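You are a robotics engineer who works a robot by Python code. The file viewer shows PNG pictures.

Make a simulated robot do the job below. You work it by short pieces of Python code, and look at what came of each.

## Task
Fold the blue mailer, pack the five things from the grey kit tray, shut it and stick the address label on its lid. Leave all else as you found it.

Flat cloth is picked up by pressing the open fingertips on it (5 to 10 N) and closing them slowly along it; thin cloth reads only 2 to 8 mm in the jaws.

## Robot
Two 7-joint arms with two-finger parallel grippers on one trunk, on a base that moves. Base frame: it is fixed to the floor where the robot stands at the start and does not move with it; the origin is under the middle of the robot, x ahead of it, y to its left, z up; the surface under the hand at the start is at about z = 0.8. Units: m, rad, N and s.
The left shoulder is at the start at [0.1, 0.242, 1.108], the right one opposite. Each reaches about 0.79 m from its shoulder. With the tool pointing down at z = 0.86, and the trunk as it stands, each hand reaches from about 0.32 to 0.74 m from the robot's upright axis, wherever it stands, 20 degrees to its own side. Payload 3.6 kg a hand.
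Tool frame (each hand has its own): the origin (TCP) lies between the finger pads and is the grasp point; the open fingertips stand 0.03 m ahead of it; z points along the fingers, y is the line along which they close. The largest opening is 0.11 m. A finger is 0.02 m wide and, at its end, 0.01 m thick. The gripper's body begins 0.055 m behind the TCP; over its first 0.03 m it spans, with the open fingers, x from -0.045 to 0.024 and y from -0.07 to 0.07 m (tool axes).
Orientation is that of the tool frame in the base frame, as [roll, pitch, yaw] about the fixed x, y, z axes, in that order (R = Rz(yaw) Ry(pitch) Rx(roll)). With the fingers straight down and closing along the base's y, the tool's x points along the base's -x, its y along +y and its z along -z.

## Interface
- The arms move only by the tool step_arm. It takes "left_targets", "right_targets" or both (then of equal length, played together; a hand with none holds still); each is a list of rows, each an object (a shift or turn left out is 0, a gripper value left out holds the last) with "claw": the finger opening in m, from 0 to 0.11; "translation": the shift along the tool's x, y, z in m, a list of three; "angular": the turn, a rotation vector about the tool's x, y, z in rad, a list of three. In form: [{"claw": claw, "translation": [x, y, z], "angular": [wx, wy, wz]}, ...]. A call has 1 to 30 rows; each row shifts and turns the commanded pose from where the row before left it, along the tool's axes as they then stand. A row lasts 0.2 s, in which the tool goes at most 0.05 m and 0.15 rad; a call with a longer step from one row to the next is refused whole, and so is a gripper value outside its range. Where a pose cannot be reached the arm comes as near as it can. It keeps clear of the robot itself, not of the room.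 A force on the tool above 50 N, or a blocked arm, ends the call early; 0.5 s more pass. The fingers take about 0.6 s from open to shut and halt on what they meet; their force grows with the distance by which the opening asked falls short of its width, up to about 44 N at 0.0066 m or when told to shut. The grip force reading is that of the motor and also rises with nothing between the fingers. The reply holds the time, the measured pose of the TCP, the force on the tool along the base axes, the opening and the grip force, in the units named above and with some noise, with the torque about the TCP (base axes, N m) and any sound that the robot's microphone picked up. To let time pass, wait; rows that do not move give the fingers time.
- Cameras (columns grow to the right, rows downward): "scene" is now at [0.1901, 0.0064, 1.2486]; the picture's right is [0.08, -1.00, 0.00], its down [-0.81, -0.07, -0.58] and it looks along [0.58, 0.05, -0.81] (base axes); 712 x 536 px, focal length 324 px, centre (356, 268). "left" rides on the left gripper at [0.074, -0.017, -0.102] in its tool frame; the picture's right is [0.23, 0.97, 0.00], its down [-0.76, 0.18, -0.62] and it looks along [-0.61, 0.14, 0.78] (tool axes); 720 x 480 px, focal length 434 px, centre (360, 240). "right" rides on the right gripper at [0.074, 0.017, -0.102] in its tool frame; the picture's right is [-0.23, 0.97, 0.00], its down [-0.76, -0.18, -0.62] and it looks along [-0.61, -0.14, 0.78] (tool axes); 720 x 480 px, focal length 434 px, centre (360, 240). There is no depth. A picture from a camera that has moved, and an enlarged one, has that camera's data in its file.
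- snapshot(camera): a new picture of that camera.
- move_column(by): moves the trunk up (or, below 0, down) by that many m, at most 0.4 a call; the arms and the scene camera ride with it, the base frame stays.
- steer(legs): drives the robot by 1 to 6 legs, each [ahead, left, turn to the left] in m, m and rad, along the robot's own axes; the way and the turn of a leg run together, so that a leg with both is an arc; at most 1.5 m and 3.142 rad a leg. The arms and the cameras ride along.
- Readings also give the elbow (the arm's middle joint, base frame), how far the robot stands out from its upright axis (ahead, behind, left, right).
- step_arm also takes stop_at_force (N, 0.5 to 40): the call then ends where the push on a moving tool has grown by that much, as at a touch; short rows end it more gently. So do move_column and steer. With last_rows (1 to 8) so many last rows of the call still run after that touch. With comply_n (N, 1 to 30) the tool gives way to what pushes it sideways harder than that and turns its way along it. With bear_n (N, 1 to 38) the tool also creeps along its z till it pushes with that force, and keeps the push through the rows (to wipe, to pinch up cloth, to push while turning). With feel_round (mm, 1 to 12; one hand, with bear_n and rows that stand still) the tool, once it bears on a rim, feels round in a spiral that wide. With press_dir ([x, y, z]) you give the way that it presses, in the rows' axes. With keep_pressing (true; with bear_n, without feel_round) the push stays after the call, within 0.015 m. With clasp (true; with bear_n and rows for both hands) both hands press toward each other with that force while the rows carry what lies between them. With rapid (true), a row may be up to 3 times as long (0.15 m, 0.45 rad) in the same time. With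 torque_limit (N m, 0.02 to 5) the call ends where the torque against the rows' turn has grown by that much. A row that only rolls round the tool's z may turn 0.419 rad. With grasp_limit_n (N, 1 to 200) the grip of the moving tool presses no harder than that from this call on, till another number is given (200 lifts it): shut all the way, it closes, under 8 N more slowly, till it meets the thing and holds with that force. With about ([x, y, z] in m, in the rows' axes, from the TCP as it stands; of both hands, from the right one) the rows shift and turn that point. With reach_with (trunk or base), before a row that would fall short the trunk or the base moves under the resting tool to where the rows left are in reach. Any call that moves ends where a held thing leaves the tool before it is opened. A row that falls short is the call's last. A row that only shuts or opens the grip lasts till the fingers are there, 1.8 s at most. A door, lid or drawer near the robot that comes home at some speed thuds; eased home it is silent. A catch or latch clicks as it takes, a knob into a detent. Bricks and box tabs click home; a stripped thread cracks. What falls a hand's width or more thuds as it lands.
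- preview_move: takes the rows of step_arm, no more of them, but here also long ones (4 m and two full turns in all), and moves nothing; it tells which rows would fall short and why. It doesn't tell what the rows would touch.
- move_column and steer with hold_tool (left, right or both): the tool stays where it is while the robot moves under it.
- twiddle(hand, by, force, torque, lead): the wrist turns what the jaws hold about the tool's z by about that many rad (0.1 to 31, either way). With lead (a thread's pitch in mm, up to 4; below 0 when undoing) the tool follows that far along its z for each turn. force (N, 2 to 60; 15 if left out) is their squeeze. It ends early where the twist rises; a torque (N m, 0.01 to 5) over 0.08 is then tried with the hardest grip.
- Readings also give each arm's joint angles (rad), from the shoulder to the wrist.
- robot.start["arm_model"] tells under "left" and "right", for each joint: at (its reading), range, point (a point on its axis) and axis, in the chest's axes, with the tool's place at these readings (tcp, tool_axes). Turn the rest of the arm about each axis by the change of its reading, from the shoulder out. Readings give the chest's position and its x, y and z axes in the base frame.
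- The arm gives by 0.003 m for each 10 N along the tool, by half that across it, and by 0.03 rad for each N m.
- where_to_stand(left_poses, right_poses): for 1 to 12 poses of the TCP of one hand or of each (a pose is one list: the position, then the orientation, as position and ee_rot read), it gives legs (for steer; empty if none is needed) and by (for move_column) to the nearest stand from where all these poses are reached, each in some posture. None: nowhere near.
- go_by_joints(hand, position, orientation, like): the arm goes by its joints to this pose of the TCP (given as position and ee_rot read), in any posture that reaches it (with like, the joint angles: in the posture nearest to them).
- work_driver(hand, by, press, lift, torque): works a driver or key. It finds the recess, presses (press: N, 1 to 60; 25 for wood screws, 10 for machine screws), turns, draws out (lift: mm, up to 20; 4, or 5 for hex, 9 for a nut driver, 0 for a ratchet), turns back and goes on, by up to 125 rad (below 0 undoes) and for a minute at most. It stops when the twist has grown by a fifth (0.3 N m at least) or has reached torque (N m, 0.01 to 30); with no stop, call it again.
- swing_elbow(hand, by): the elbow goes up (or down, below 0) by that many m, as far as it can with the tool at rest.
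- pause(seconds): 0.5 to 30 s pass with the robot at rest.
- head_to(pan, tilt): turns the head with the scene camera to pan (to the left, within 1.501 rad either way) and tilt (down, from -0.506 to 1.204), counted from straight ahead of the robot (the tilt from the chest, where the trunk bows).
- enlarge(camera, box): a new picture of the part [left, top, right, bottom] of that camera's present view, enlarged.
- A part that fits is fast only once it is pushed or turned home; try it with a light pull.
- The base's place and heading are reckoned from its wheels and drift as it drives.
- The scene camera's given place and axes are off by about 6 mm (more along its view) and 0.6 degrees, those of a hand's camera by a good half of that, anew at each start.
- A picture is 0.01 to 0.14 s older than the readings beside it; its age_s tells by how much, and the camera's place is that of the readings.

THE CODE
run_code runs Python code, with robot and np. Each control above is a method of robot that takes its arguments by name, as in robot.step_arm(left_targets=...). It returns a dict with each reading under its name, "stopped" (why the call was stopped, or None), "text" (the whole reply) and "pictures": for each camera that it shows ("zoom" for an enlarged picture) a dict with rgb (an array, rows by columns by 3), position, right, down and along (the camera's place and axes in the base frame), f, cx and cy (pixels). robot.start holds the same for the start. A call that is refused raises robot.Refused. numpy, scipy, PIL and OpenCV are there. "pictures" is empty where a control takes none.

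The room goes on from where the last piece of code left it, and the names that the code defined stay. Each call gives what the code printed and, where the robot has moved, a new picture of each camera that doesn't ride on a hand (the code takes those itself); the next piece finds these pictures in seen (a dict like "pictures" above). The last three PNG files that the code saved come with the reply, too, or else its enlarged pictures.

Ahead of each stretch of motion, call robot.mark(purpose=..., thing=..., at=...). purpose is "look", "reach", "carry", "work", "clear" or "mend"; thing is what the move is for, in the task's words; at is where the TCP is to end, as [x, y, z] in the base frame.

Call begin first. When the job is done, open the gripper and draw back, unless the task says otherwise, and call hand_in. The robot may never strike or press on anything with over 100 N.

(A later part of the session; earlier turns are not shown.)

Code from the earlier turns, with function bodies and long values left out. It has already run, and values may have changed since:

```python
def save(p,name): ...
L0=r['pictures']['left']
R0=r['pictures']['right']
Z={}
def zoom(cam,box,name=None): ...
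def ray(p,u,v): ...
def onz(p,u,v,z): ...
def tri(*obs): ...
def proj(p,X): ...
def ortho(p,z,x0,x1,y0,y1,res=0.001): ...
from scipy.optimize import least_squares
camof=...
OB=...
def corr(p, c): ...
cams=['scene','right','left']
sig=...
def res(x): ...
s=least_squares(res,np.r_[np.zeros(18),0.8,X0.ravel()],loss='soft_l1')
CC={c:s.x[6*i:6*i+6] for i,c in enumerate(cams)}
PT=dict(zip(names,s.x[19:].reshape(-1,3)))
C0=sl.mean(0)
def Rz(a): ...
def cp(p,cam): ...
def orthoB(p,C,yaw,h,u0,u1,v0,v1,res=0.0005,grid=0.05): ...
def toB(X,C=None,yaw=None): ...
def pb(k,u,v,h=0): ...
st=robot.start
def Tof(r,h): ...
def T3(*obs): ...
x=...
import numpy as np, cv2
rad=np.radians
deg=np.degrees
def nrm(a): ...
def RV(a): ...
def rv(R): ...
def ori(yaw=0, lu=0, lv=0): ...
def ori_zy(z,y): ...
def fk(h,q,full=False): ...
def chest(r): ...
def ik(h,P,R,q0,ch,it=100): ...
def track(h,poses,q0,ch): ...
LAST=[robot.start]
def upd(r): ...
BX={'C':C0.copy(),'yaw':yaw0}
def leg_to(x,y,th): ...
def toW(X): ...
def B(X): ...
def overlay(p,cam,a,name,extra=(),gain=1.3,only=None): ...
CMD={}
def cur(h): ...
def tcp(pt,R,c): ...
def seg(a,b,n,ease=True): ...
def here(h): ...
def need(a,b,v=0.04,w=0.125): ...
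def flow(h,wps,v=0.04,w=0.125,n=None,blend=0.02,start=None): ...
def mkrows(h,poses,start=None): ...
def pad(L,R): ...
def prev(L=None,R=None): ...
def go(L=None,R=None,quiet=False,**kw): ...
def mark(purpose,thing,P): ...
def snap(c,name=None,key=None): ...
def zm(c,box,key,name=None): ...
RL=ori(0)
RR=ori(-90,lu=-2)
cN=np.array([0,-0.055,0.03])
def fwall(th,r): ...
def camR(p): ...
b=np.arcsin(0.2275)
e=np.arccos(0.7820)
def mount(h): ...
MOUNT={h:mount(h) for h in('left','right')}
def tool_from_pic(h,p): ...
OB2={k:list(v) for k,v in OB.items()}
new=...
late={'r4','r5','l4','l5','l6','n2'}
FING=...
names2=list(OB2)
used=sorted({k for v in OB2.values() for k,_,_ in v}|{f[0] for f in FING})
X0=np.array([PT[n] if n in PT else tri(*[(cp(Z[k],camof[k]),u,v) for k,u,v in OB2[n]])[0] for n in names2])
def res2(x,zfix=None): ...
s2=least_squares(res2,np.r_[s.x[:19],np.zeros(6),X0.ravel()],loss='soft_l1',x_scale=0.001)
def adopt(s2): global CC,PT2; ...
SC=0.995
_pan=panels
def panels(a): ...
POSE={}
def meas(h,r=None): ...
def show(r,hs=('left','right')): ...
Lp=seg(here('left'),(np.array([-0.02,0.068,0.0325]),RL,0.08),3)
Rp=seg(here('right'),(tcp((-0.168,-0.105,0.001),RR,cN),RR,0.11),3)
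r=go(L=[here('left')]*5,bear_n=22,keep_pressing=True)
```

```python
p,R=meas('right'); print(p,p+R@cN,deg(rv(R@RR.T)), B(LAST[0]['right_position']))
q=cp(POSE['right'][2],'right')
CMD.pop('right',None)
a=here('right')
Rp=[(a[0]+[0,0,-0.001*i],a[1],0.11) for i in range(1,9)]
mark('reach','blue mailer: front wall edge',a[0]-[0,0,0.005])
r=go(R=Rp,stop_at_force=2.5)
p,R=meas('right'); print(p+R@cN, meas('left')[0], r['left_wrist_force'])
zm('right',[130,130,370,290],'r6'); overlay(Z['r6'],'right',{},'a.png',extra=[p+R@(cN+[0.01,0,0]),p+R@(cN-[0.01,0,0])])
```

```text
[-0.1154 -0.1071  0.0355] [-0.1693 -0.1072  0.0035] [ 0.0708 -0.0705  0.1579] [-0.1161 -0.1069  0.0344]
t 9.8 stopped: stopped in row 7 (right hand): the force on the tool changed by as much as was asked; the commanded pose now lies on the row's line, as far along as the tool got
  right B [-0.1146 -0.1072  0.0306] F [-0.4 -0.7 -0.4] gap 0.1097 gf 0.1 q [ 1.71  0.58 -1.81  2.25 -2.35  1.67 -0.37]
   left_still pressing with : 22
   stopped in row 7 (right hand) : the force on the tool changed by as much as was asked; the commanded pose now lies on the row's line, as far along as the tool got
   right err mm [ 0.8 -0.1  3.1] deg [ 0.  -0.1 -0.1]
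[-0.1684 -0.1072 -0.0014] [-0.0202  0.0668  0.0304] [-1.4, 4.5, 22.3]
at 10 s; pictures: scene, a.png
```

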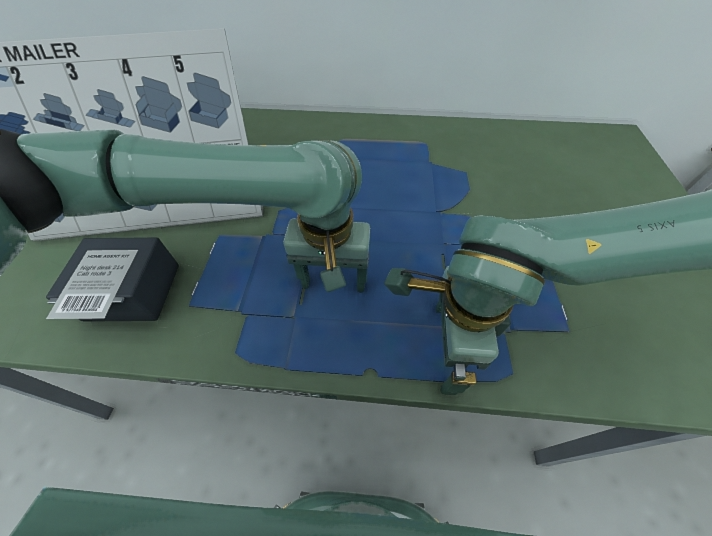

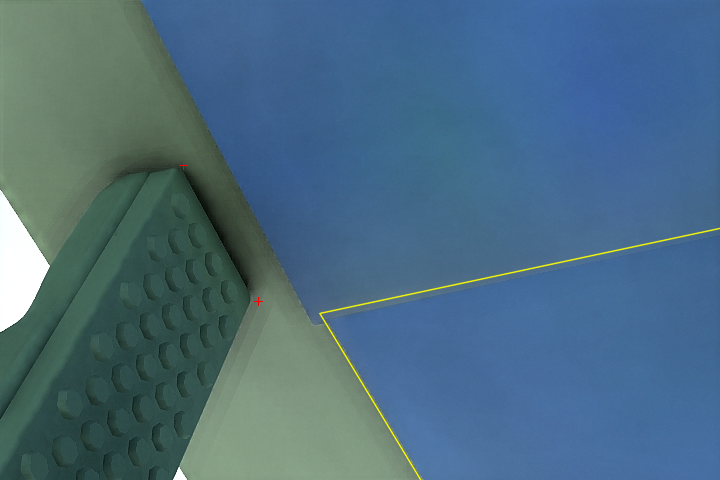

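```python
a=here('right')
Rp=[(a[0]+[0.001*i,0,-0.0003],a[1],0.11) for i in range(1,11)]
mark('reach','blue mailer: front wall edge',a[0]+[0.005,0,0])
r=go(R=Rp,stop_at_force=4)
p,R=meas('right'); print(p+R@cN, meas('left')[0], r['left_wrist_force'])
zm('right',[130,130,370,290],'r6','a.png')
```

```text
t 12.2 stopped: stopped in row 10 (right hand): the force on the tool changed by as much as was asked; the commanded pose now lies on the row's line, as far along as the tool got
  right B [-0.1103 -0.1076  0.0305] F [-1.2 -0.5  0.6] gap 0.1097 gf 0.1 q [ 1.71  0.58 -1.81  2.22 -2.33  1.67 -0.39]
   left_still pressing with : 22
   stopped in row 10 (right hand) : the force on the tool changed by as much as was asked; the commanded pose now lies on the row's line, as far along as the tool got
   right err mm [-5.7 -0.4  0.2] deg [-0.1  0.4  0.3]
[-0.1643 -0.108  -0.0011] [-0.0201  0.0668  0.0304] [-1.5, 4.6, 21.0]
at 12 s; pictures: scene, a.png
```

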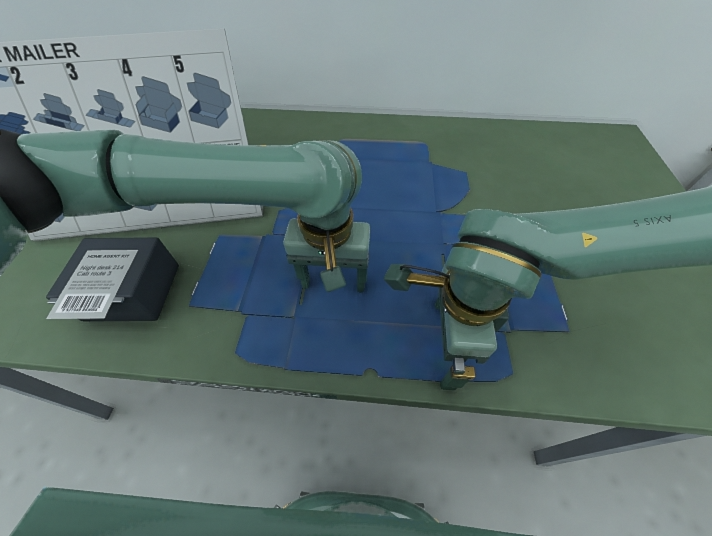

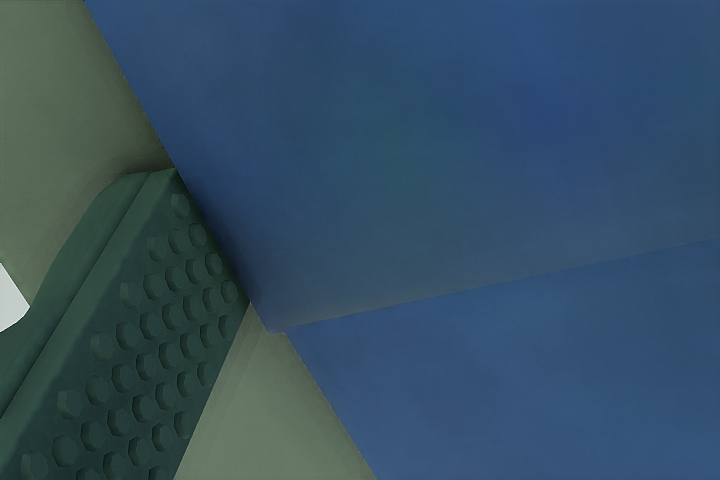

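```python
p,R=meas('right'); c0=p+R@cN
hg=np.array([-0.0815,c0[1],0.0]); r0=-(c0[0]-hg[0])
def fw(th,r,t=0.0016): 
    a=rad(th); return hg+np.array([-r*np.cos(a)-t*np.sin(a),0,r*np.sin(a)-t*np.cos(a)])
Rp=[(tcp(fw(0,r0-0.002),R,cN),R,0.11),(tcp(fw(0,r0-0.004),R,cN),R,0.11)]+[(tcp(fw(t,r0-0.004),R,cN),R,0.11) for t in (1.5,4,8,13,19,25,30)]
mark('work','blue mailer: fold front wall up',Rp[-1][0])
r=go(R=Rp)
p,R=meas('right'); print(p+R@cN, meas('left')[0], r['left_wrist_force'])
zm('right',[130,130,370,290],'r6','a.png'); zm('scene',[200,230,560,430],'n3'); overlay(Z['n3'],'scene',{'F':30},'b.png')
```

```text
t 14.4 stopped: None
  right B [-0.0949 -0.1073  0.0697] F [ 0.5 -0.4  0.2] gap 0.1097 gf 0.0 q [ 1.8   0.58 -1.75  2.21 -2.23  1.72 -0.46]
   left_still pressing with : 22
   right err mm [1.6 0.3 0. ] deg [-0.1 -0.2 -0.5]
[-0.1489 -0.1073  0.0379] [-0.0205  0.0678  0.0299] [-0.7, 3.2, 21.5]
at 14 s; pictures: scene, a.png, b.png
```

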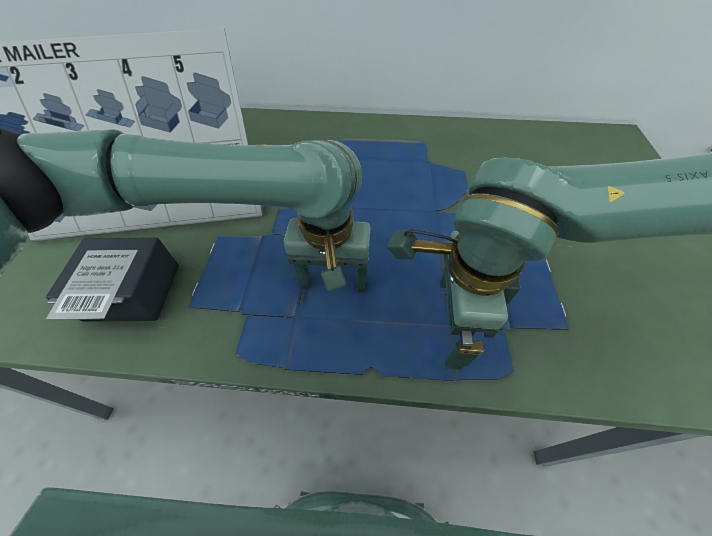

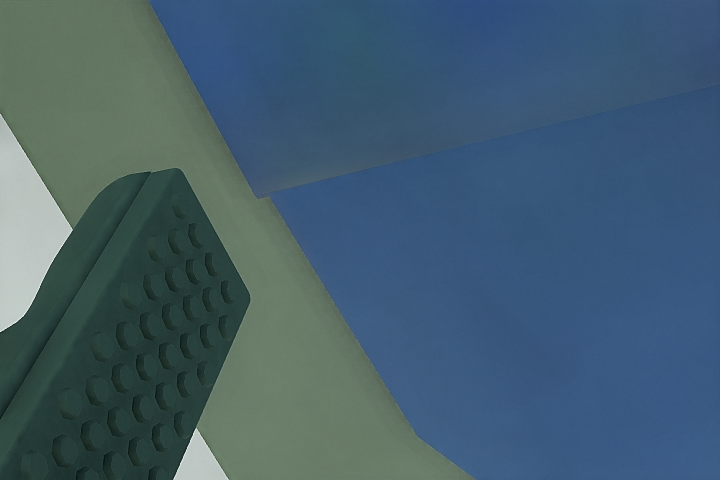

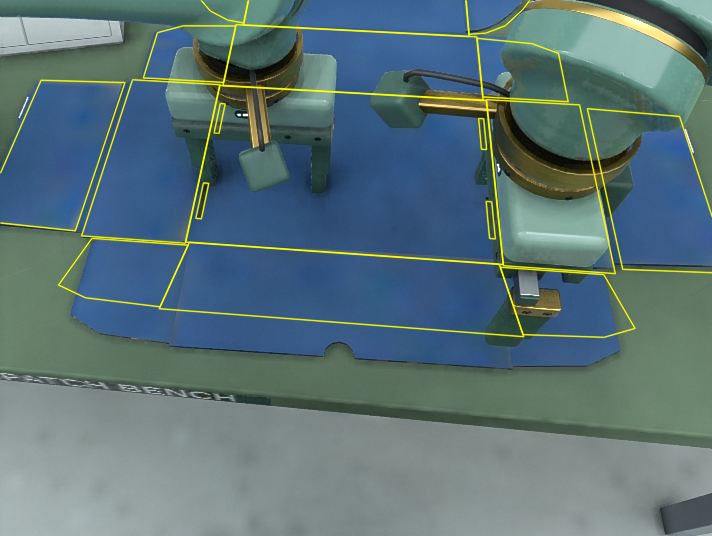

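```python
zm('right',[130,0,700,380],'r7'); overlay(Z['r7'],'right',{},'a.png')
zm('scene',[180,200,400,380],'n4'); overlay(Z['n4'],'scene',{},'b.png')
zm('scene',[380,220,600,400],'n5'); overlay(Z['n5'],'scene',{},'c.png')
```

```text
at 14 s; pictures: a.png, b.png, c.png
```

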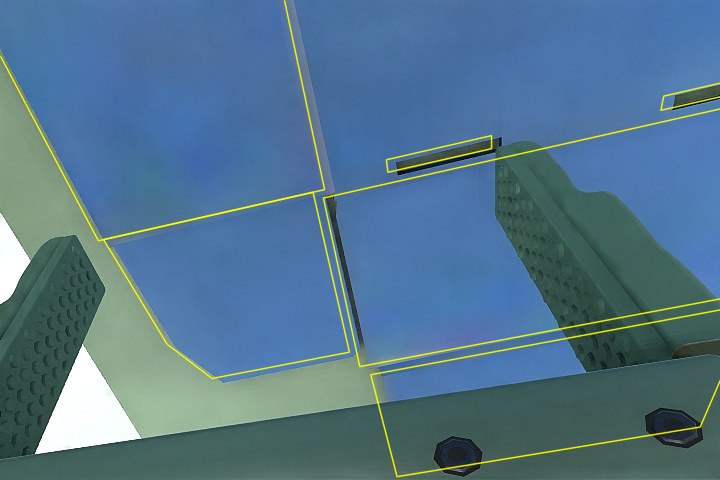

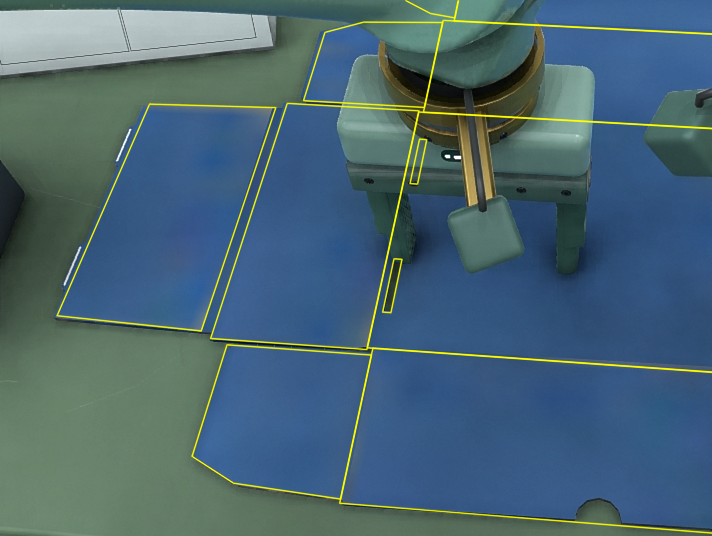

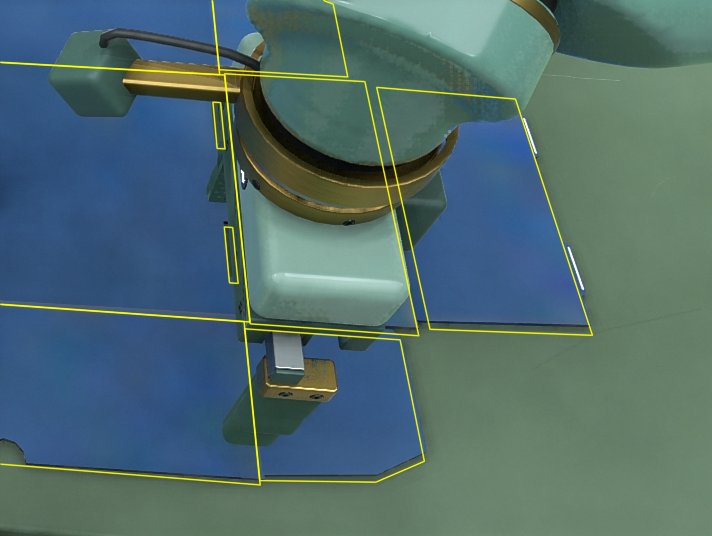

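```python
zm('right',[180,160,420,320],'r8','a.png'); zm('scene',[420,330,530,412],'n6','b.png'); zm('right',[370,110,580,250],'r9','c.png')
print(deg(rv(meas('left')[1]@RL.T)),LAST[0]['left_torque'])
```

```text
[ 0.0472 -0.3773  0.197 ] [0.05, 0.11, 0.19]
at 14 s; pictures: a.png, b.png, c.png
```

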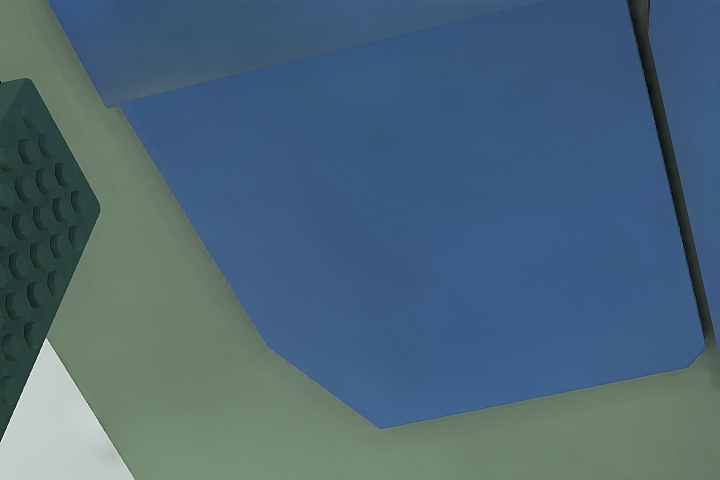

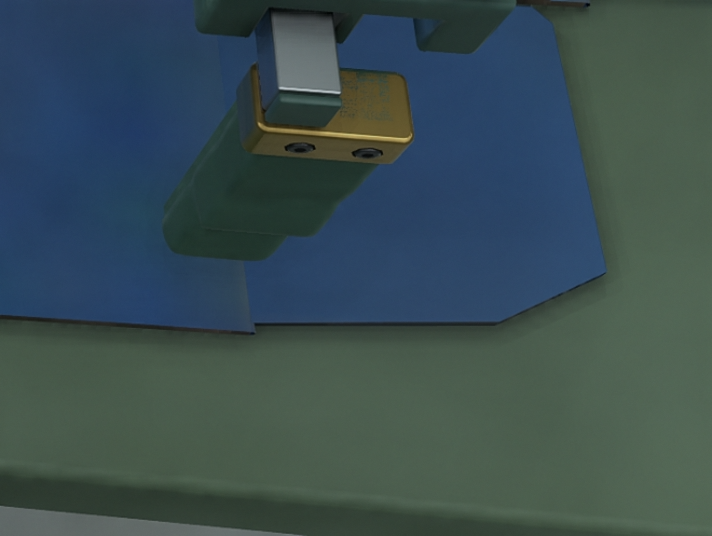

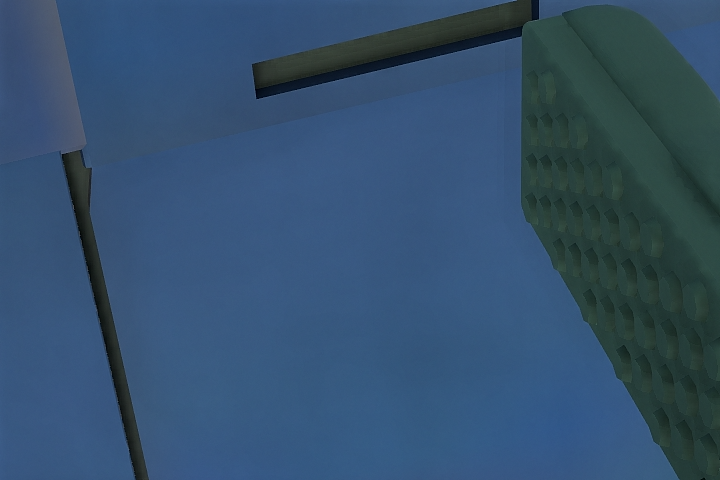

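```python
def TB(*obs):
    x,e=T3(*obs); return B(x),e
def PB(k,u,v,h=0): return B(onz(cp(Z[k],camof[k]),u,v,BX['C'][2]+h))
print(TB(('r8',106,107),('n6',254,331)),TB(('r8',268,346),('n6',497,321)),TB(('r8',380,429),('n6',606,271)))
def refit(obs,hz=0):
    """obs: (key,u,v,model point) on the base plane -> new box pose"""
    M=np.array([o[3] for o in obs])[:,:2]; Q=np.array([PB(*o[:3],h=(o[3][2] if len(o[3])>2 else 0))[:2] for o in obs])
    m,q=M.mean(0),Q.mean(0); H=(M-m).T@(Q-q); a=np.arctan2(H[0,1]-H[1,0],H[0,0]+H[1,1]); Rr=Rz(a)[:2,:2]; t=q-Rr@m
    print('shift mm',t*1000,'turn',deg(a),'res mm',((M@Rr.T+t-Q)*1000).round(1).tolist()); return t,a
def apply(t,a):
    BX['C']=toW([t[0],t[1],0]); BX['yaw']+=a
t,a=refit([('r9',251,64,(-0.060,-0.1143)),('r9',256,99,(-0.060,-0.1188)),('r7',501,137,(-0.0261,-0.1143)),('r7',675,95,(0.0262,-0.1143)),('n4',56,318,(-0.0759,0.2931)),('n4',211,339,(-0.083,0.2061)),('n5',589,325,(-0.0755,-0.2918)),('n4',383,312,(-0.06,0.1185))])
```

```text
(array([-0.1606, -0.1224,  0.0011]), [0.0004, 0.0004]) (array([-0.1543, -0.1736,  0.0016]), [0.0007, 0.0007]) (array([-0.1418, -0.1983,  0.0018]), [0.0005, 0.0005])
shift mm [ 1.8466 -0.5211] turn 0.632848362784326 res mm [[0.1, 0.8], [0.1, 1.0], [0.0, 0.6], [-0.5, 0.5], [-0.0, -0.3], [-0.3, -0.9], [-0.2, -0.7], [0.7, -1.0]]
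at 14 s; pictures: none, as the robot has not moved
```

```python
apply(t,a)
RR=ori(-90,lu=-2)
CMD.pop('right',None)
mark('work','blue mailer: hold the base down',meas('left')[0])
go(L=[here('left')]*2,bear_n=32,keep_pressing=True)
Rp=flow('right',[(tcp((-0.1665,-0.09,0.012),RR,cN),RR,0.11),(tcp((-0.1665,-0.09,0.001),RR,cN),RR,0.11)],v=0.015,blend=0.006)
mark('mend','blue mailer: front wall edge',Rp[-1][0])
prev(R=Rp); go(R=Rp)
a_=here('right')
r=go(R=[(a_[0]+[0,0,-0.001*i],a_[1],0.11) for i in range(1,8)],stop_at_force=2.5)
p,R=meas('right'); print(p+R@cN)
zm('right',[130,130,370,290],'r6','a.png')
```

```text
t 15.0 stopped: None
  left B [-0.022   0.0686  0.0293] F [-1.5  4.9 31.2] gap 0.0796 gf 0.1 q [ 1.65  0.43 -1.68  1.82  1.92 -1.74  1.93]
   left_mean force : [-0.3, 4.51, 27.34]
   left_still pressing with : 32
   right_mean force : [0.11, 0.02, -0.3]
   left err mm [-0.4  0.1 -0.6] deg [ 0.  -0.2 -0.1]
preview: 4 rows: every row is in reach
t 17.0 stopped: None
  right B [-0.1121 -0.091   0.0313] F [ 0.9 -0.1 -0.7] gap 0.1097 gf 0.0 q [ 1.72  0.52 -1.8   2.2  -2.33  1.68 -0.38]
   left_still pressing with : 32
   right err mm [ 0.5 -1.  -1.6] deg [-0.1  0.1  0.3]
t 18.6 stopped: stopped in row 5 (right hand): the force on the tool changed by as much as was asked; the commanded pose now lies on the row's line, as far along as the tool got
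  right B [-0.1112 -0.0918  0.0304] F [-0.  -0.2  0.4] gap 0.1097 gf 0.0 q [ 1.71  0.52 -1.8   2.2  -2.33  1.67 -0.38]
   left_still pressing with : 32
   stopped in row 5 (right hand) : the force on the tool changed by as much as was asked; the commanded pose now lies on the row's line, as far along as the tool got
   right err mm [ 1.4 -1.8  4.5] deg [-0.1 -0.   0.2]
[-0.1651 -0.0921 -0.0015]
at 19 s; pictures: scene, a.png
```

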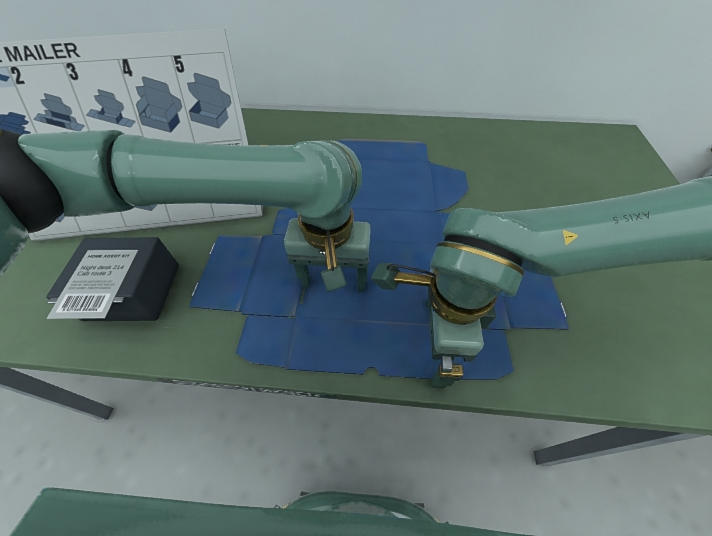

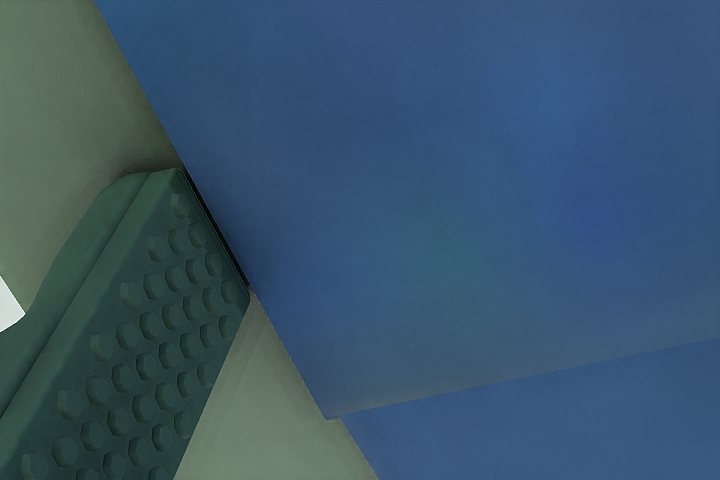

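```python
a_=here('right')
mark('work','blue mailer: fold front wall up',a_[0])
r=go(R=[(a_[0],a_[1],0.0)],grasp_limit_n=2.5); print(r['text'])
print(meas('left')[0],r['left_torque'])
zm('right',[130,130,370,290],'r6','a.png')
```

```text
t 23.8 stopped: None
  right B [-0.1126 -0.0903  0.0295] F [-4.2 -1.1  0.2] gap 0.1047 gf 2.1 q [ 1.71  0.52 -1.81  2.2  -2.33  1.68 -0.38]
   left_mean force : [0.56, 5.32, 32.76]
   left_still pressing with : 32
   right_mean force : [-3.69, 0.36, -0.3]
   right err mm [-1.4  1.6 -0.9] deg [-0.   0.2  0.1]
time_s: 23.8
left_position: [0.5105, -0.0651, 0.8318]
left_ee_rot: [3.14, 0.012, 2.897]
left_wrist_force: [0.2, 4.1, 33.1]
left_mean force: [0.56, 5.32, 32.76]
left_still pressing with: 32
left_torque: [0.13, 0.17, 0.17]
left_finger_gap: 0.0796
left_grasp_force: 0.1
left_joint angles: [1.646, 0.433, -1.676, 1.815, 1.923, -1.735, 1.934]
left_elbow: [0.5044, 0.22, 1.063]
right_position: [0.3838, -0.1991, 0.8319]
right_ee_rot: [3.11, 0.004, 1.337]
right_wrist_force: [-4.3, -0.1, 0.2]
right_mean force: [-3.69, 0.36, -0.3]
right_torque: [-0.01, 0.11, 0.04]
right_finger_gap: 0.1047
right_grasp_force: 2.1
right_joint angles: [1.71, 0.522, -1.806, 2.196, -2.33, 1.676, -0.38]
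right_elbow: [0.322, -0.4738, 1.0814]
right joints allow a turn about the tool's z of: [3.84, -2.967]
trunk travel left (down, up): [-0.227, 0.536]
robot x, y, heading: [0.0388, -0.021, -0.241]
stands out: [0.521, 0.318, 0.405, 0.438]
chest position: [0.1137, -0.0396, 1.1152]
chest axes: [[0.9467, -0.2367, -0.2185], [0.2426, 0.9701, -0.0001], [0.212, -0.0529, 0.9758]]
head pan, tilt: [0.084, 0.948]
[-0.022   0.0685  0.0293] [0.13, 0.17, 0.17]
at 25 s; pictures: scene, a.png
```

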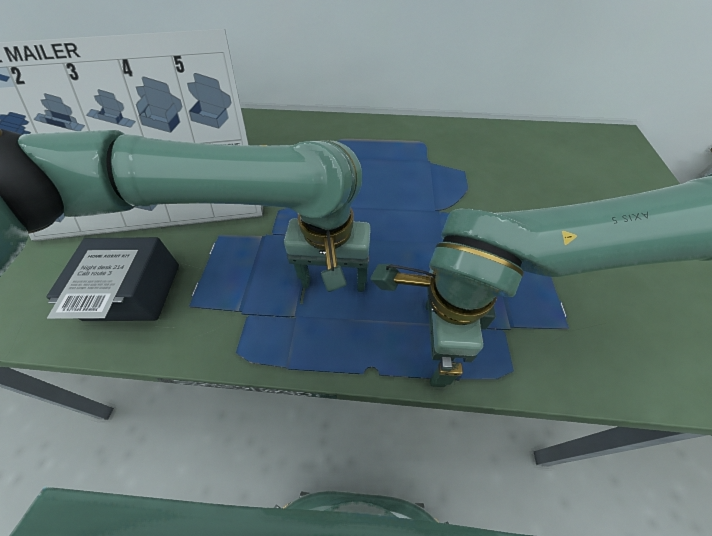

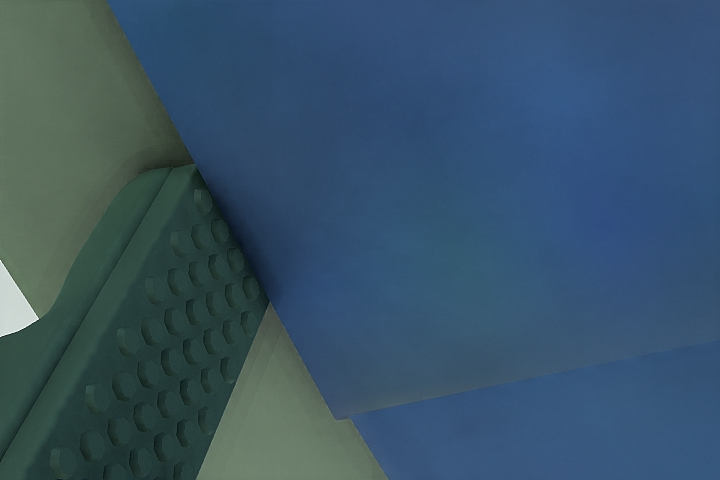

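```python
a_=here('right'); print(a_[0])
Rp=[(a_[0]+[du,0,dh],a_[1],0.0) for du,dh in((0,0.001),(0,0.003),(0,0.006),(0.0003,0.010),(0.001,0.015),(0.002,0.020),(0.003,0.024))]
mark('work','blue mailer: fold front wall up',Rp[-1][0])
r=go(R=Rp)
zm('right',[130,130,430,330],'r6','a.png')
```

```text
[-0.1112 -0.0918  0.0304]
t 27.3 stopped: None
  right B [-0.1096 -0.0912  0.0543] F [-0.2 -0.3 -0.2] gap 0.0858 gf 0.1 q [ 1.76  0.52 -1.77  2.21 -2.28  1.71 -0.39]
   left_still pressing with : 32
   right err mm [-1.4  0.6 -0.1] deg [-0.1 -0.2 -0.1]
at 28 s; pictures: scene, a.png
```

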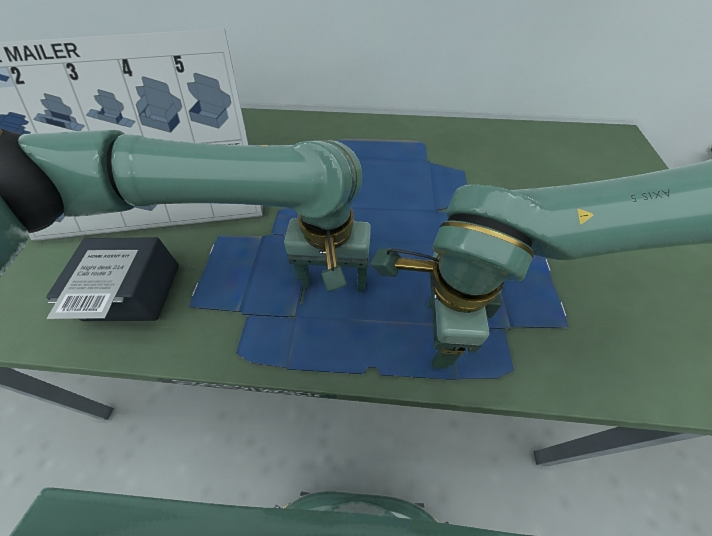

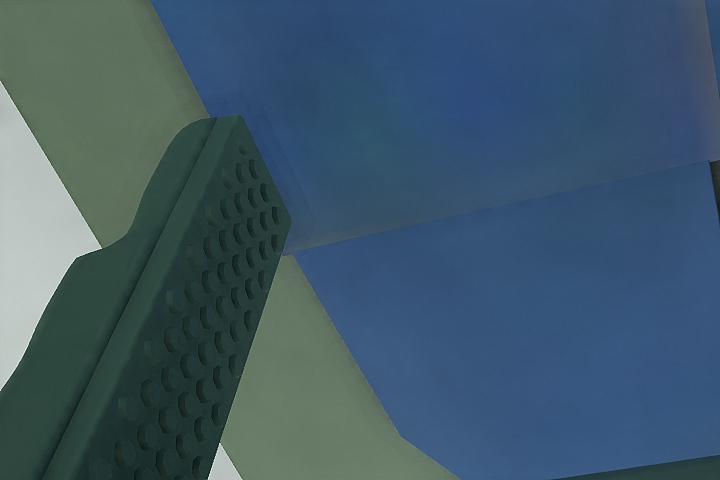

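```python
zm('right',[190,170,430,330],'r8','a.png'); zm('scene',[420,330,530,412],'n6','b.png'); zm('right',[370,70,580,210],'r9','c.png')
```

```text
at 31 s; pictures: a.png, b.png, c.png
```

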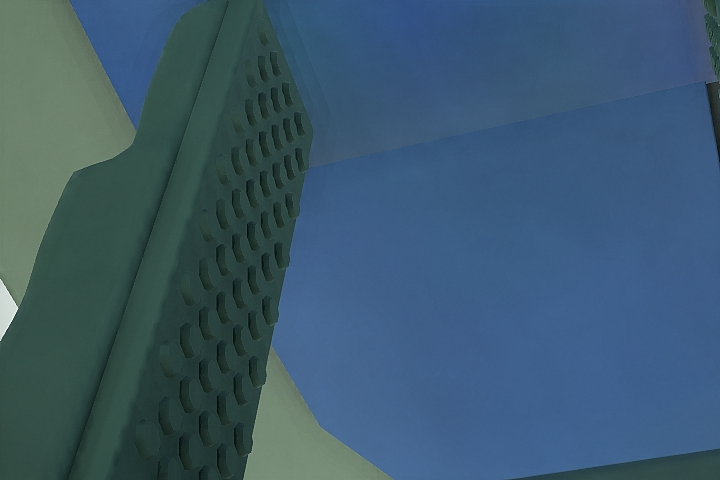

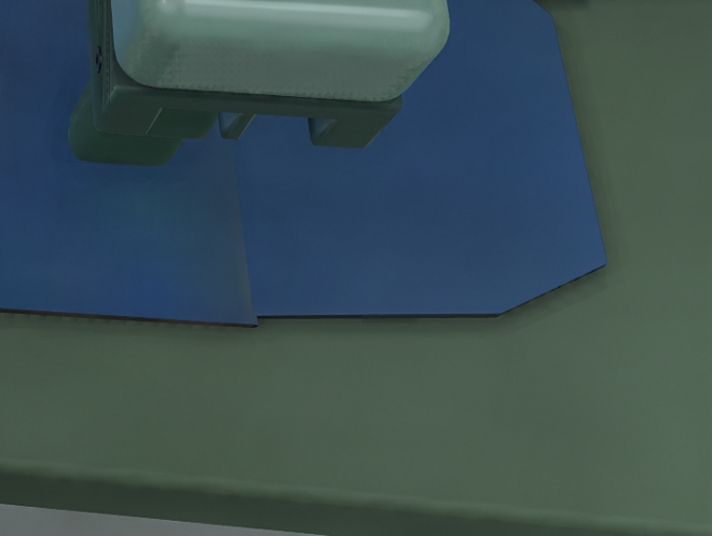

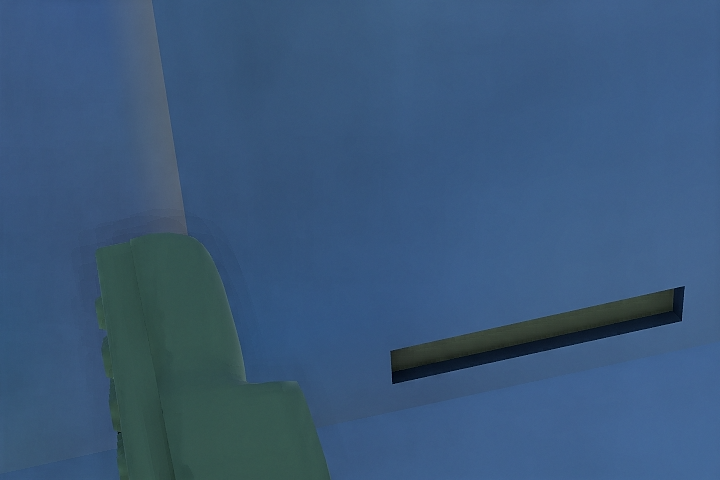

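```python
print(TB(('r8',319,426),('n6',498,313)))
print(PB('r9',391,351),PB('r9',392,384),PB('r9',685,286),PB('r9',682,321))
print(PB('r9',153,0),PB('r9',188,234))
print(PB('n6',257,324),PB('r6',282,256),TB(('r6',282,256),('n6',257,324)))
```

```text
(array([-0.1568, -0.1718,  0.0012]), [0.0003, 0.0003])
[-0.0584 -0.1148  0.    ] [-0.0585 -0.1195  0.    ] [-0.0244 -0.1147  0.    ] [-0.0244 -0.1194  0.    ]
[-0.0801 -0.0678  0.    ] [-0.08  -0.094  0.   ]
[-0.1625 -0.1209  0.    ] [-0.1634 -0.1225  0.    ] (array([-0.1628, -0.1208,  0.0018]), [0.0005, 0.0005])
at 31 s; pictures: none, as the robot has not moved
```

```python
apply(np.array([0.0011,-0.0004]),0.004)
zm('scene',[180,300,580,450],'n7','a.png')
for u,v in((20,388),(700,440)): pass
RR=ori(-90,lu=-30)
def Rpose(u,h,v=-0.135,R=RR,cl=0.11): return (tcp((u,v,h),R,(0,-cl/2,0.03)),R,cl)
Rp=flow('right',[Rpose(-0.215,0.03,R=ori(-90,lu=-22)),Rpose(-0.212,-0.018)],v=0.025)
prev(R=Rp)
for lean in(20,25,30,35):
    prev(R=[Rpose(-0.212,0.03,R=ori(-90,lu=-lean)),Rpose(-0.212,-0.018,R=ori(-90,lu=-lean))])
```

```text
preview: 6 rows: right hand would fall short: row 3, 4, 5, 6 (row 3: joint 4 at its end (1 is at the shoulder); short by 0.015 m and 0.07 rad; the last pose is in reach with the trunk moved by 0.1 m; with reach_with the robot looks for a place from which the rows are in reach)
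preview: 2 rows: right hand would fall short: row 1, 2 (row 1: joint 4 at its end (1 is at the shoulder); short by 0.03 m and 0.122 rad; the last pose is in reach with the trunk moved by 0.05 m; with reach_with the robot looks for a place from which the rows are in reach)
preview: 2 rows: right hand would fall short: row 1, 2 (row 1: joint 4 at its end (1 is at the shoulder); short by 0.038 m and 0.192 rad; the last pose is in reach with the trunk moved by 0.05 m; with reach_with the robot looks for a place from which the rows are in reach)
preview: 2 rows: right hand would fall short: row 1, 2 (row 1: joint 4 at its end (1 is at the shoulder); short by 0.045 m and 0.244 rad; the last pose is in reach with the trunk moved by 0.1 m; with reach_with the robot looks for a place from which the rows are in reach)
preview: 2 rows: right hand would fall short: row 1, 2 (row 1: joint 4 at its end (1 is at the shoulder); short by 0.052 m and 0.314 rad; the last pose is in reach with the trunk moved by 0.1 m; with reach_with the robot looks for a place from which the rows are in reach)
at 33 s; pictures: scene, a.png
```

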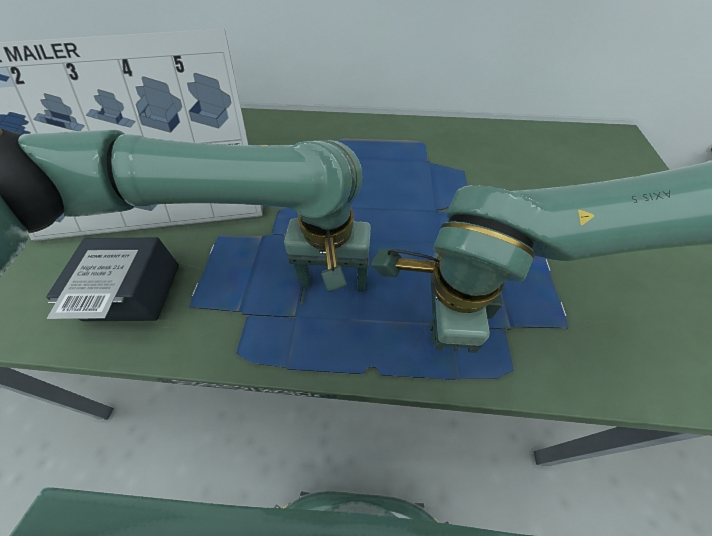

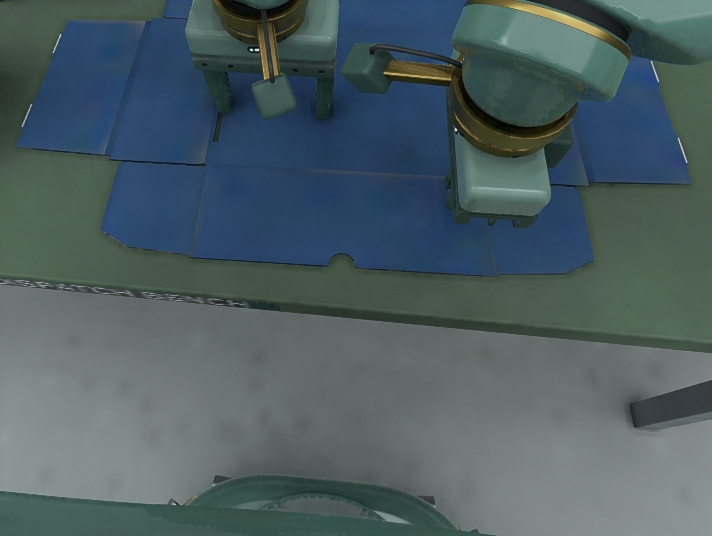

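```python
pl=meas('left')[0]
mark('carry','blue mailer: front wall over the bench edge',pl+[-0.055,-0.04,0])
go(L=[here('left')]*2,bear_n=14,keep_pressing=True)
pw0=toW(meas('left')[0])
r=upd(robot.steer(legs=[[-0.055,-0.04,0]])); CMD.clear(); show(r); print(r['robot x, y, heading'])
d=toW(meas('left')[0])-pw0; print(d); BX['C']=BX['C']+[d[0],d[1],0]
zm('scene',[180,200,580,450],'n7'); overlay(Z['n7'],'scene',{},'a.png')
```

```text
t 33.2 stopped: None
  left B [-0.0216  0.0689  0.0311] F [ 0.4  1.6 13.6] gap 0.0796 gf 0.2 q [ 1.65  0.43 -1.68  1.82  1.93 -1.74  1.94]
   left_mean force : [0.25, 1.81, 20.77]
   left_still pressing with : 14
   right_mean force : [-0.33, 0.02, 0.46]
   left err mm [0.9 0.  1.9] deg [-0.   0.3  0.1]
t 35.1 stopped: stopped in leg 1: the force on the tool passed its limit at 68 N (the readings are from after the stop); the commanded pose is now the measured one
  left B [-0.0263  0.0636  0.0323] F [ 0.4 -0.8  0.1] gap 0.0796 gf 0.1 q [ 1.66  0.43 -1.68  1.82  1.93 -1.74  1.93]
  right B [-0.1171 -0.0958  0.0529] F [ 0.7  0.7 -0.7] gap 0.0001 gf 8.0 q [ 1.76  0.53 -1.77  2.21 -2.27  1.71 -0.4 ]
   stops so far : 1, the hardest at 68 N
   stopped in leg 1 : the force on the tool passed its limit at 68 N (the readings are from after the stop); the commanded pose is now the measured one
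[0.0286, -0.0221, -0.248]
[-0.0059 -0.0041  0.0012]
at 35 s; hardest force stop 68 N; pictures: scene, a.png
```

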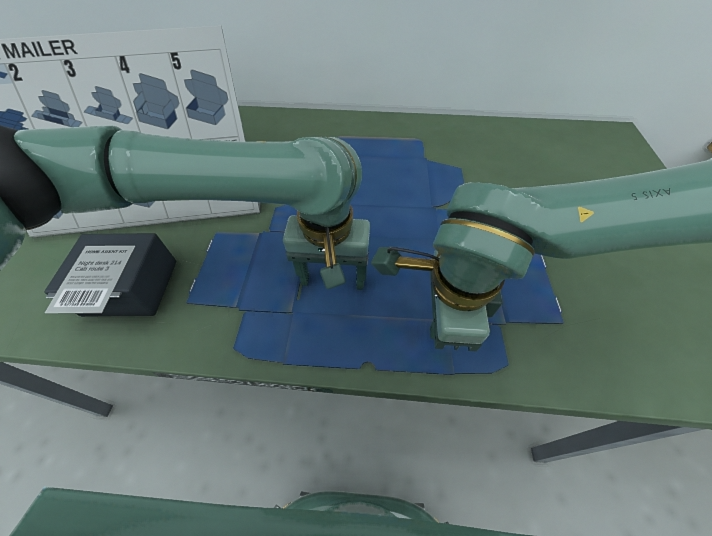

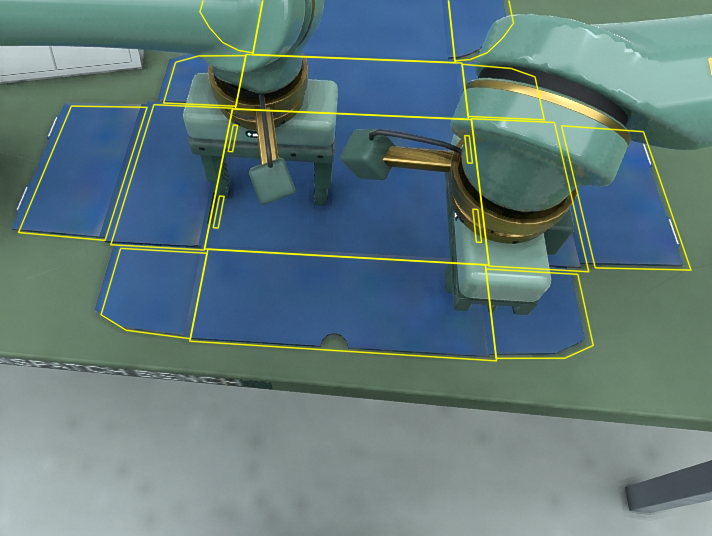

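```python
BX['C']=BX['C']-[d[0],d[1],0]
zm('scene',[180,200,400,380],'n4'); overlay(Z['n4'],'scene',{},'a.png')
a_=here('left'); print(a_[0])
mark('mend','blue mailer: press base to slide it',a_[0]-[0,0,0.002])
go(L=[a_]*3,bear_n=8,keep_pressing=True)
a_=here('left')
Lp=seg(a_,(a_[0]+[-0.05,0,0],a_[1],a_[2]),9)
mark('carry','blue mailer: front wall over the bench edge',Lp[-1][0])
r=go(L=Lp,bear_n=8,keep_pressing=True)
zm('scene',[180,200,580,450],'n7'); overlay(Z['n7'],'scene',{},'b.png')
```

```text
[-0.0263  0.0636  0.0323]
t 35.9 stopped: None
  left B [-0.0285  0.0633  0.0301] F [-1.6  2.6 10.8] gap 0.0793 gf 0.0 q [ 1.65  0.44 -1.68  1.81  1.92 -1.74  1.92]
   left_mean force : [-0.4, 1.33, 4.65]
   left_still pressing with : 8
   right_mean force : [0.17, -0.36, 0.11]
   stops so far : 1, the hardest at 68 N
   left err mm [-2.2 -0.2 -2.3] deg [-0.2 -0.  -0.1]
t 38.2 stopped: None
  left B [-0.0768  0.0626  0.0292] F [3.9 0.6 8.5] gap 0.0794 gf 0.2 q [ 1.67  0.46 -1.72  2.    1.89 -1.72  2.09]
   left_still pressing with : 8
   stops so far : 1, the hardest at 68 N
   left err mm [ 1.7 -0.7 -0.8] deg [-0.2 -0.3  0.3]
at 38 s; pictures: scene, a.png, b.png
```

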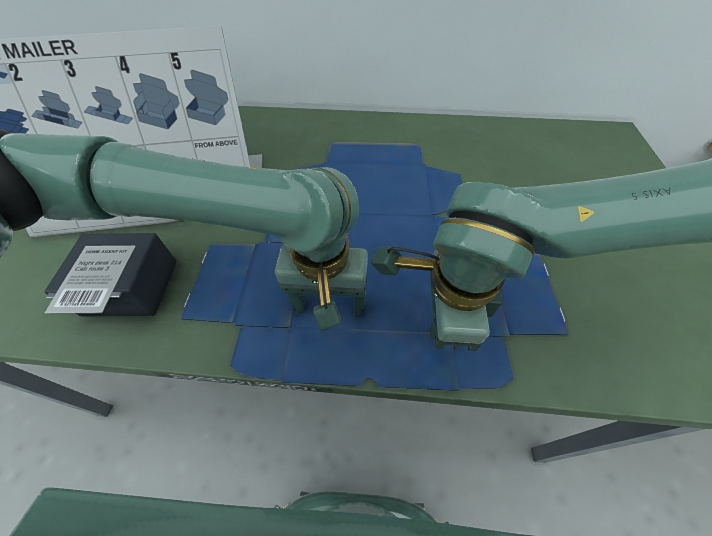

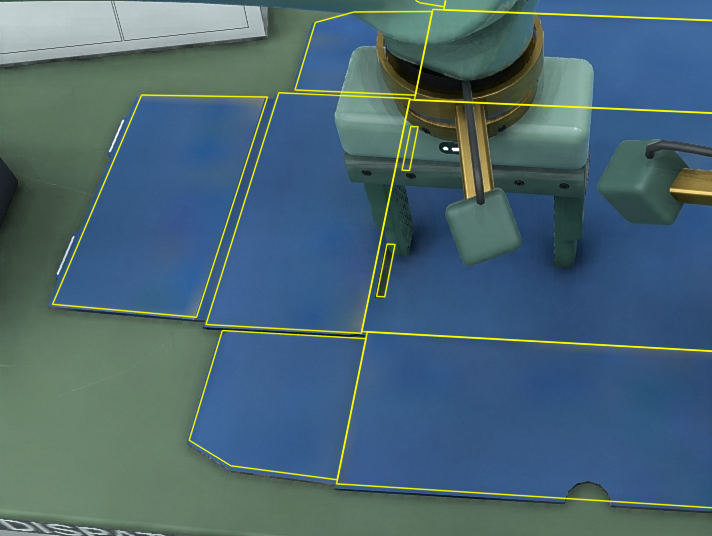

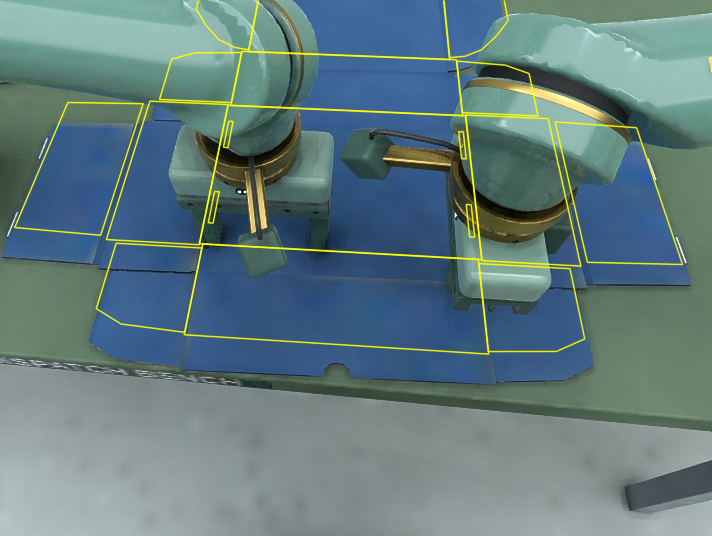

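```python
zm('scene',[170,290,350,425],'n8','a.png'); zm('scene',[420,300,600,435],'n9','b.png')
```

```text
at 38 s; pictures: a.png, b.png
```

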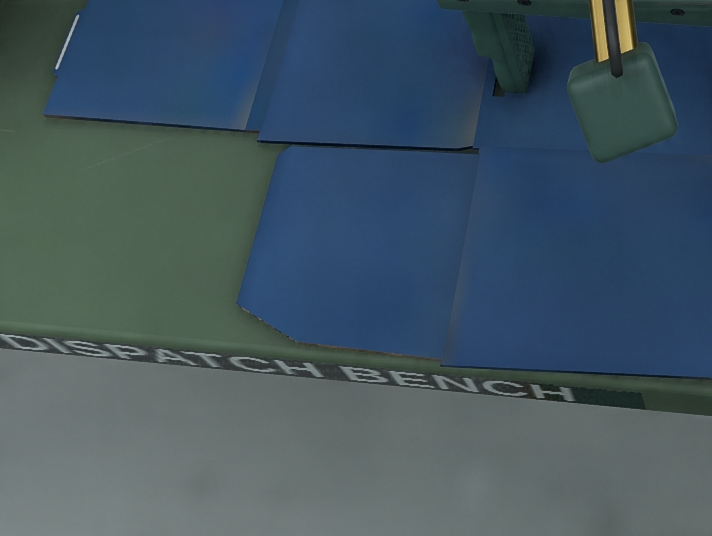

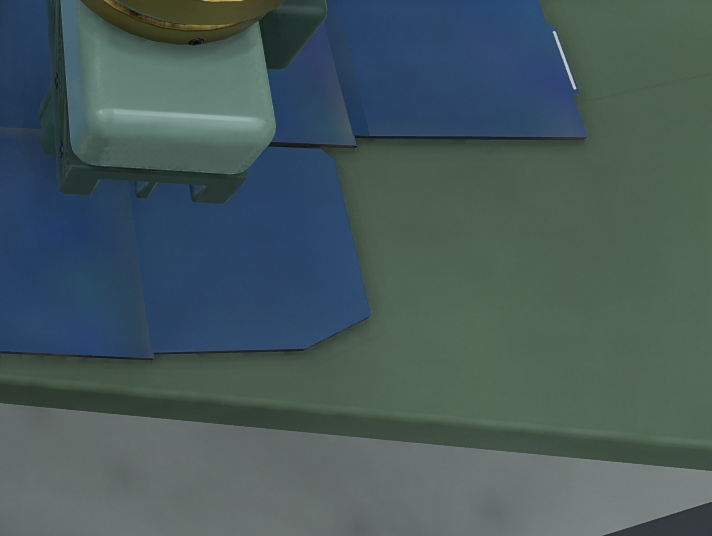

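```python
t,a=refit([('n8',44,115,(-0.0759,0.2927)),('n8',257,141,(-0.0826,0.2063)),('n8',441,364,(-0.163,0.12,0.001)),('n9',586,137,(-0.0759,-0.2927)),('n9',356,146,(-0.0826,-0.2063)),('n9',153,357,(-0.163,-0.12,0.001))])
apply(t,a); print(BX,deg(BX['yaw']),LAST[0]['robot x, y, heading'])
for k,u,v in(('n8',0,331),('n8',644,389),('n9',0,381),('n9',700,444)): print(PB(k,u,v,-0.004))
print(meas('left'),meas('right')[0])
x,y,th=LAST[0]['robot x, y, heading']; print(B([x,y,0]))
```

```text
Traceback (most recent call last):
  File "code35", line 1, in <module>
    t,a=refit([('n8',44,115,(-0.0759,0.2927)),('n8',257,141,(-0.0826,0.2063)),('n8',441,364,(-0.163,0.12,0.001)),('n9',586,137,(-0.0759,-0.2927)),('n9',356,146,(-0.0826,-0.2063)),('n9',153,357,(-0.163,-0.12,0.001))])
        ~~~~~^^^^^^^^^^^^^^^^^^^^^^^^^^^^^^^^^^^^^^^^^^^^^^^^^^^^^^^^^^^^^^^^^^^^^^^^^^^^^^^^^^^^^^^^^^^^^^^^^^^^^^^^^^^^^^^^^^^^^^^^^^^^^^^^^^^^^^^^^^^^^^^^^^^^^^^^^^^^^^^^^^^^^^^^^^^^^^^^^^^^^^^^^^^^^^^^^^^^^^^^^^^
  File "code25", line 7, in refit
    M=np.array([o[3] for o in obs])[:,:2]; Q=np.array([PB(*o[:3],h=(o[3][2] if len(o[3])>2 else 0))[:2] for o in obs])
      ~~~~~~~~^^^^^^^^^^^^^^^^^^^^^
ValueError: setting an array element with a sequence. The requested array has an inhomogeneous shape after 1 dimensions. The detected shape was (6,) + inhomogeneous part.
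at 38 s; pictures: none, as the robot has not moved
```

```python
def refit(obs):
    M=np.array([o[3][:2] for o in obs]); Q=np.array([PB(*o[:3],h=(o[3][2] if len(o[3])>2 else 0))[:2] for o in obs])
    m,q=M.mean(0),Q.mean(0); H=(M-m).T@(Q-q); a=np.arctan2(H[0,1]-H[1,0],H[0,0]+H[1,1]); Rr=Rz(a)[:2,:2]; t=q-Rr@m
    print('shift mm',t*1000,'turn',deg(a),'res mm',((M@Rr.T+t-Q)*1000).round(1).tolist()); return t,a
t,a=refit([('n8',44,115,(-0.0759,0.2927)),('n8',257,141,(-0.0826,0.2063)),('n8',441,364,(-0.163,0.12,0.001)),('n9',586,137,(-0.0759,-0.2927)),('n9',356,146,(-0.0826,-0.2063)),('n9',153,357,(-0.163,-0.12,0.001))])
apply(t,a); print(BX,deg(BX['yaw']),LAST[0]['robot x, y, heading'])
for k,u,v in(('n8',0,331),('n8',644,389),('n9',0,381),('n9',700,444)): print(PB(k,u,v,-0.004))
TE=[toW(PB(k,u,v,-0.004)) for k,u,v in(('n8',0,331),('n9',700,444))]
print(meas('left'),meas('right')[0])
x,y,th=LAST[0]['robot x, y, heading']; print(B([x,y,0]))
```

```text
shift mm [-24.7506   0.125 ] turn 1.08952343703696 res mm [[-0.7, -0.5], [-0.0, -0.2], [0.6, 0.4], [-0.6, 0.0], [0.1, 0.0], [0.5, 0.2]]
{'C': array([ 0.492 , -0.1311,  0.8026]), 'yaw': np.float64(-0.2162937032178115)} -12.392716329635793 [0.0286, -0.0221, -0.248]
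[-0.1579  0.2802 -0.004 ]
[-0.1674  0.0492 -0.004 ]
[-0.1724 -0.0688 -0.004 ]
[-0.1818 -0.2967 -0.004 ]
(array([-0.0509,  0.0635,  0.0292]), array([[-0.9994,  0.0306,  0.0169],
       [ 0.0306,  0.9995,  0.    ],
       [-0.0168,  0.0005, -0.9999]])) [-0.0943 -0.0942  0.0533]
[-0.476   0.007  -0.8026]
at 38 s; pictures: none, as the robot has not moved
```

```python
a_=here('left')
Lp=seg(a_,(a_[0]+[-0.034,0,0],RV([0,0,rad(-2)])@a_[1],a_[2]),7)
mark('carry','blue mailer: front wall over the bench edge',Lp[-1][0])
r=go(L=Lp,bear_n=16,keep_pressing=True)
zm('scene',[170,300,350,435],'n8','a.png'); zm('scene',[420,310,600,445],'n9','b.png')
```

```text
t 40.0 stopped: None
  left B [-0.0832  0.0631  0.0301] F [ 7.6  1.5 17. ] gap 0.0793 gf 0.1 q [ 1.68  0.46 -1.75  2.12  1.86 -1.72  2.18]
   left_still pressing with : 16
   stops so far : 1, the hardest at 68 N
   left err mm [ 1.7 -0.4  0.9] deg [-0.1 -0.3  0.4]
at 40 s; pictures: scene, a.png, b.png
```

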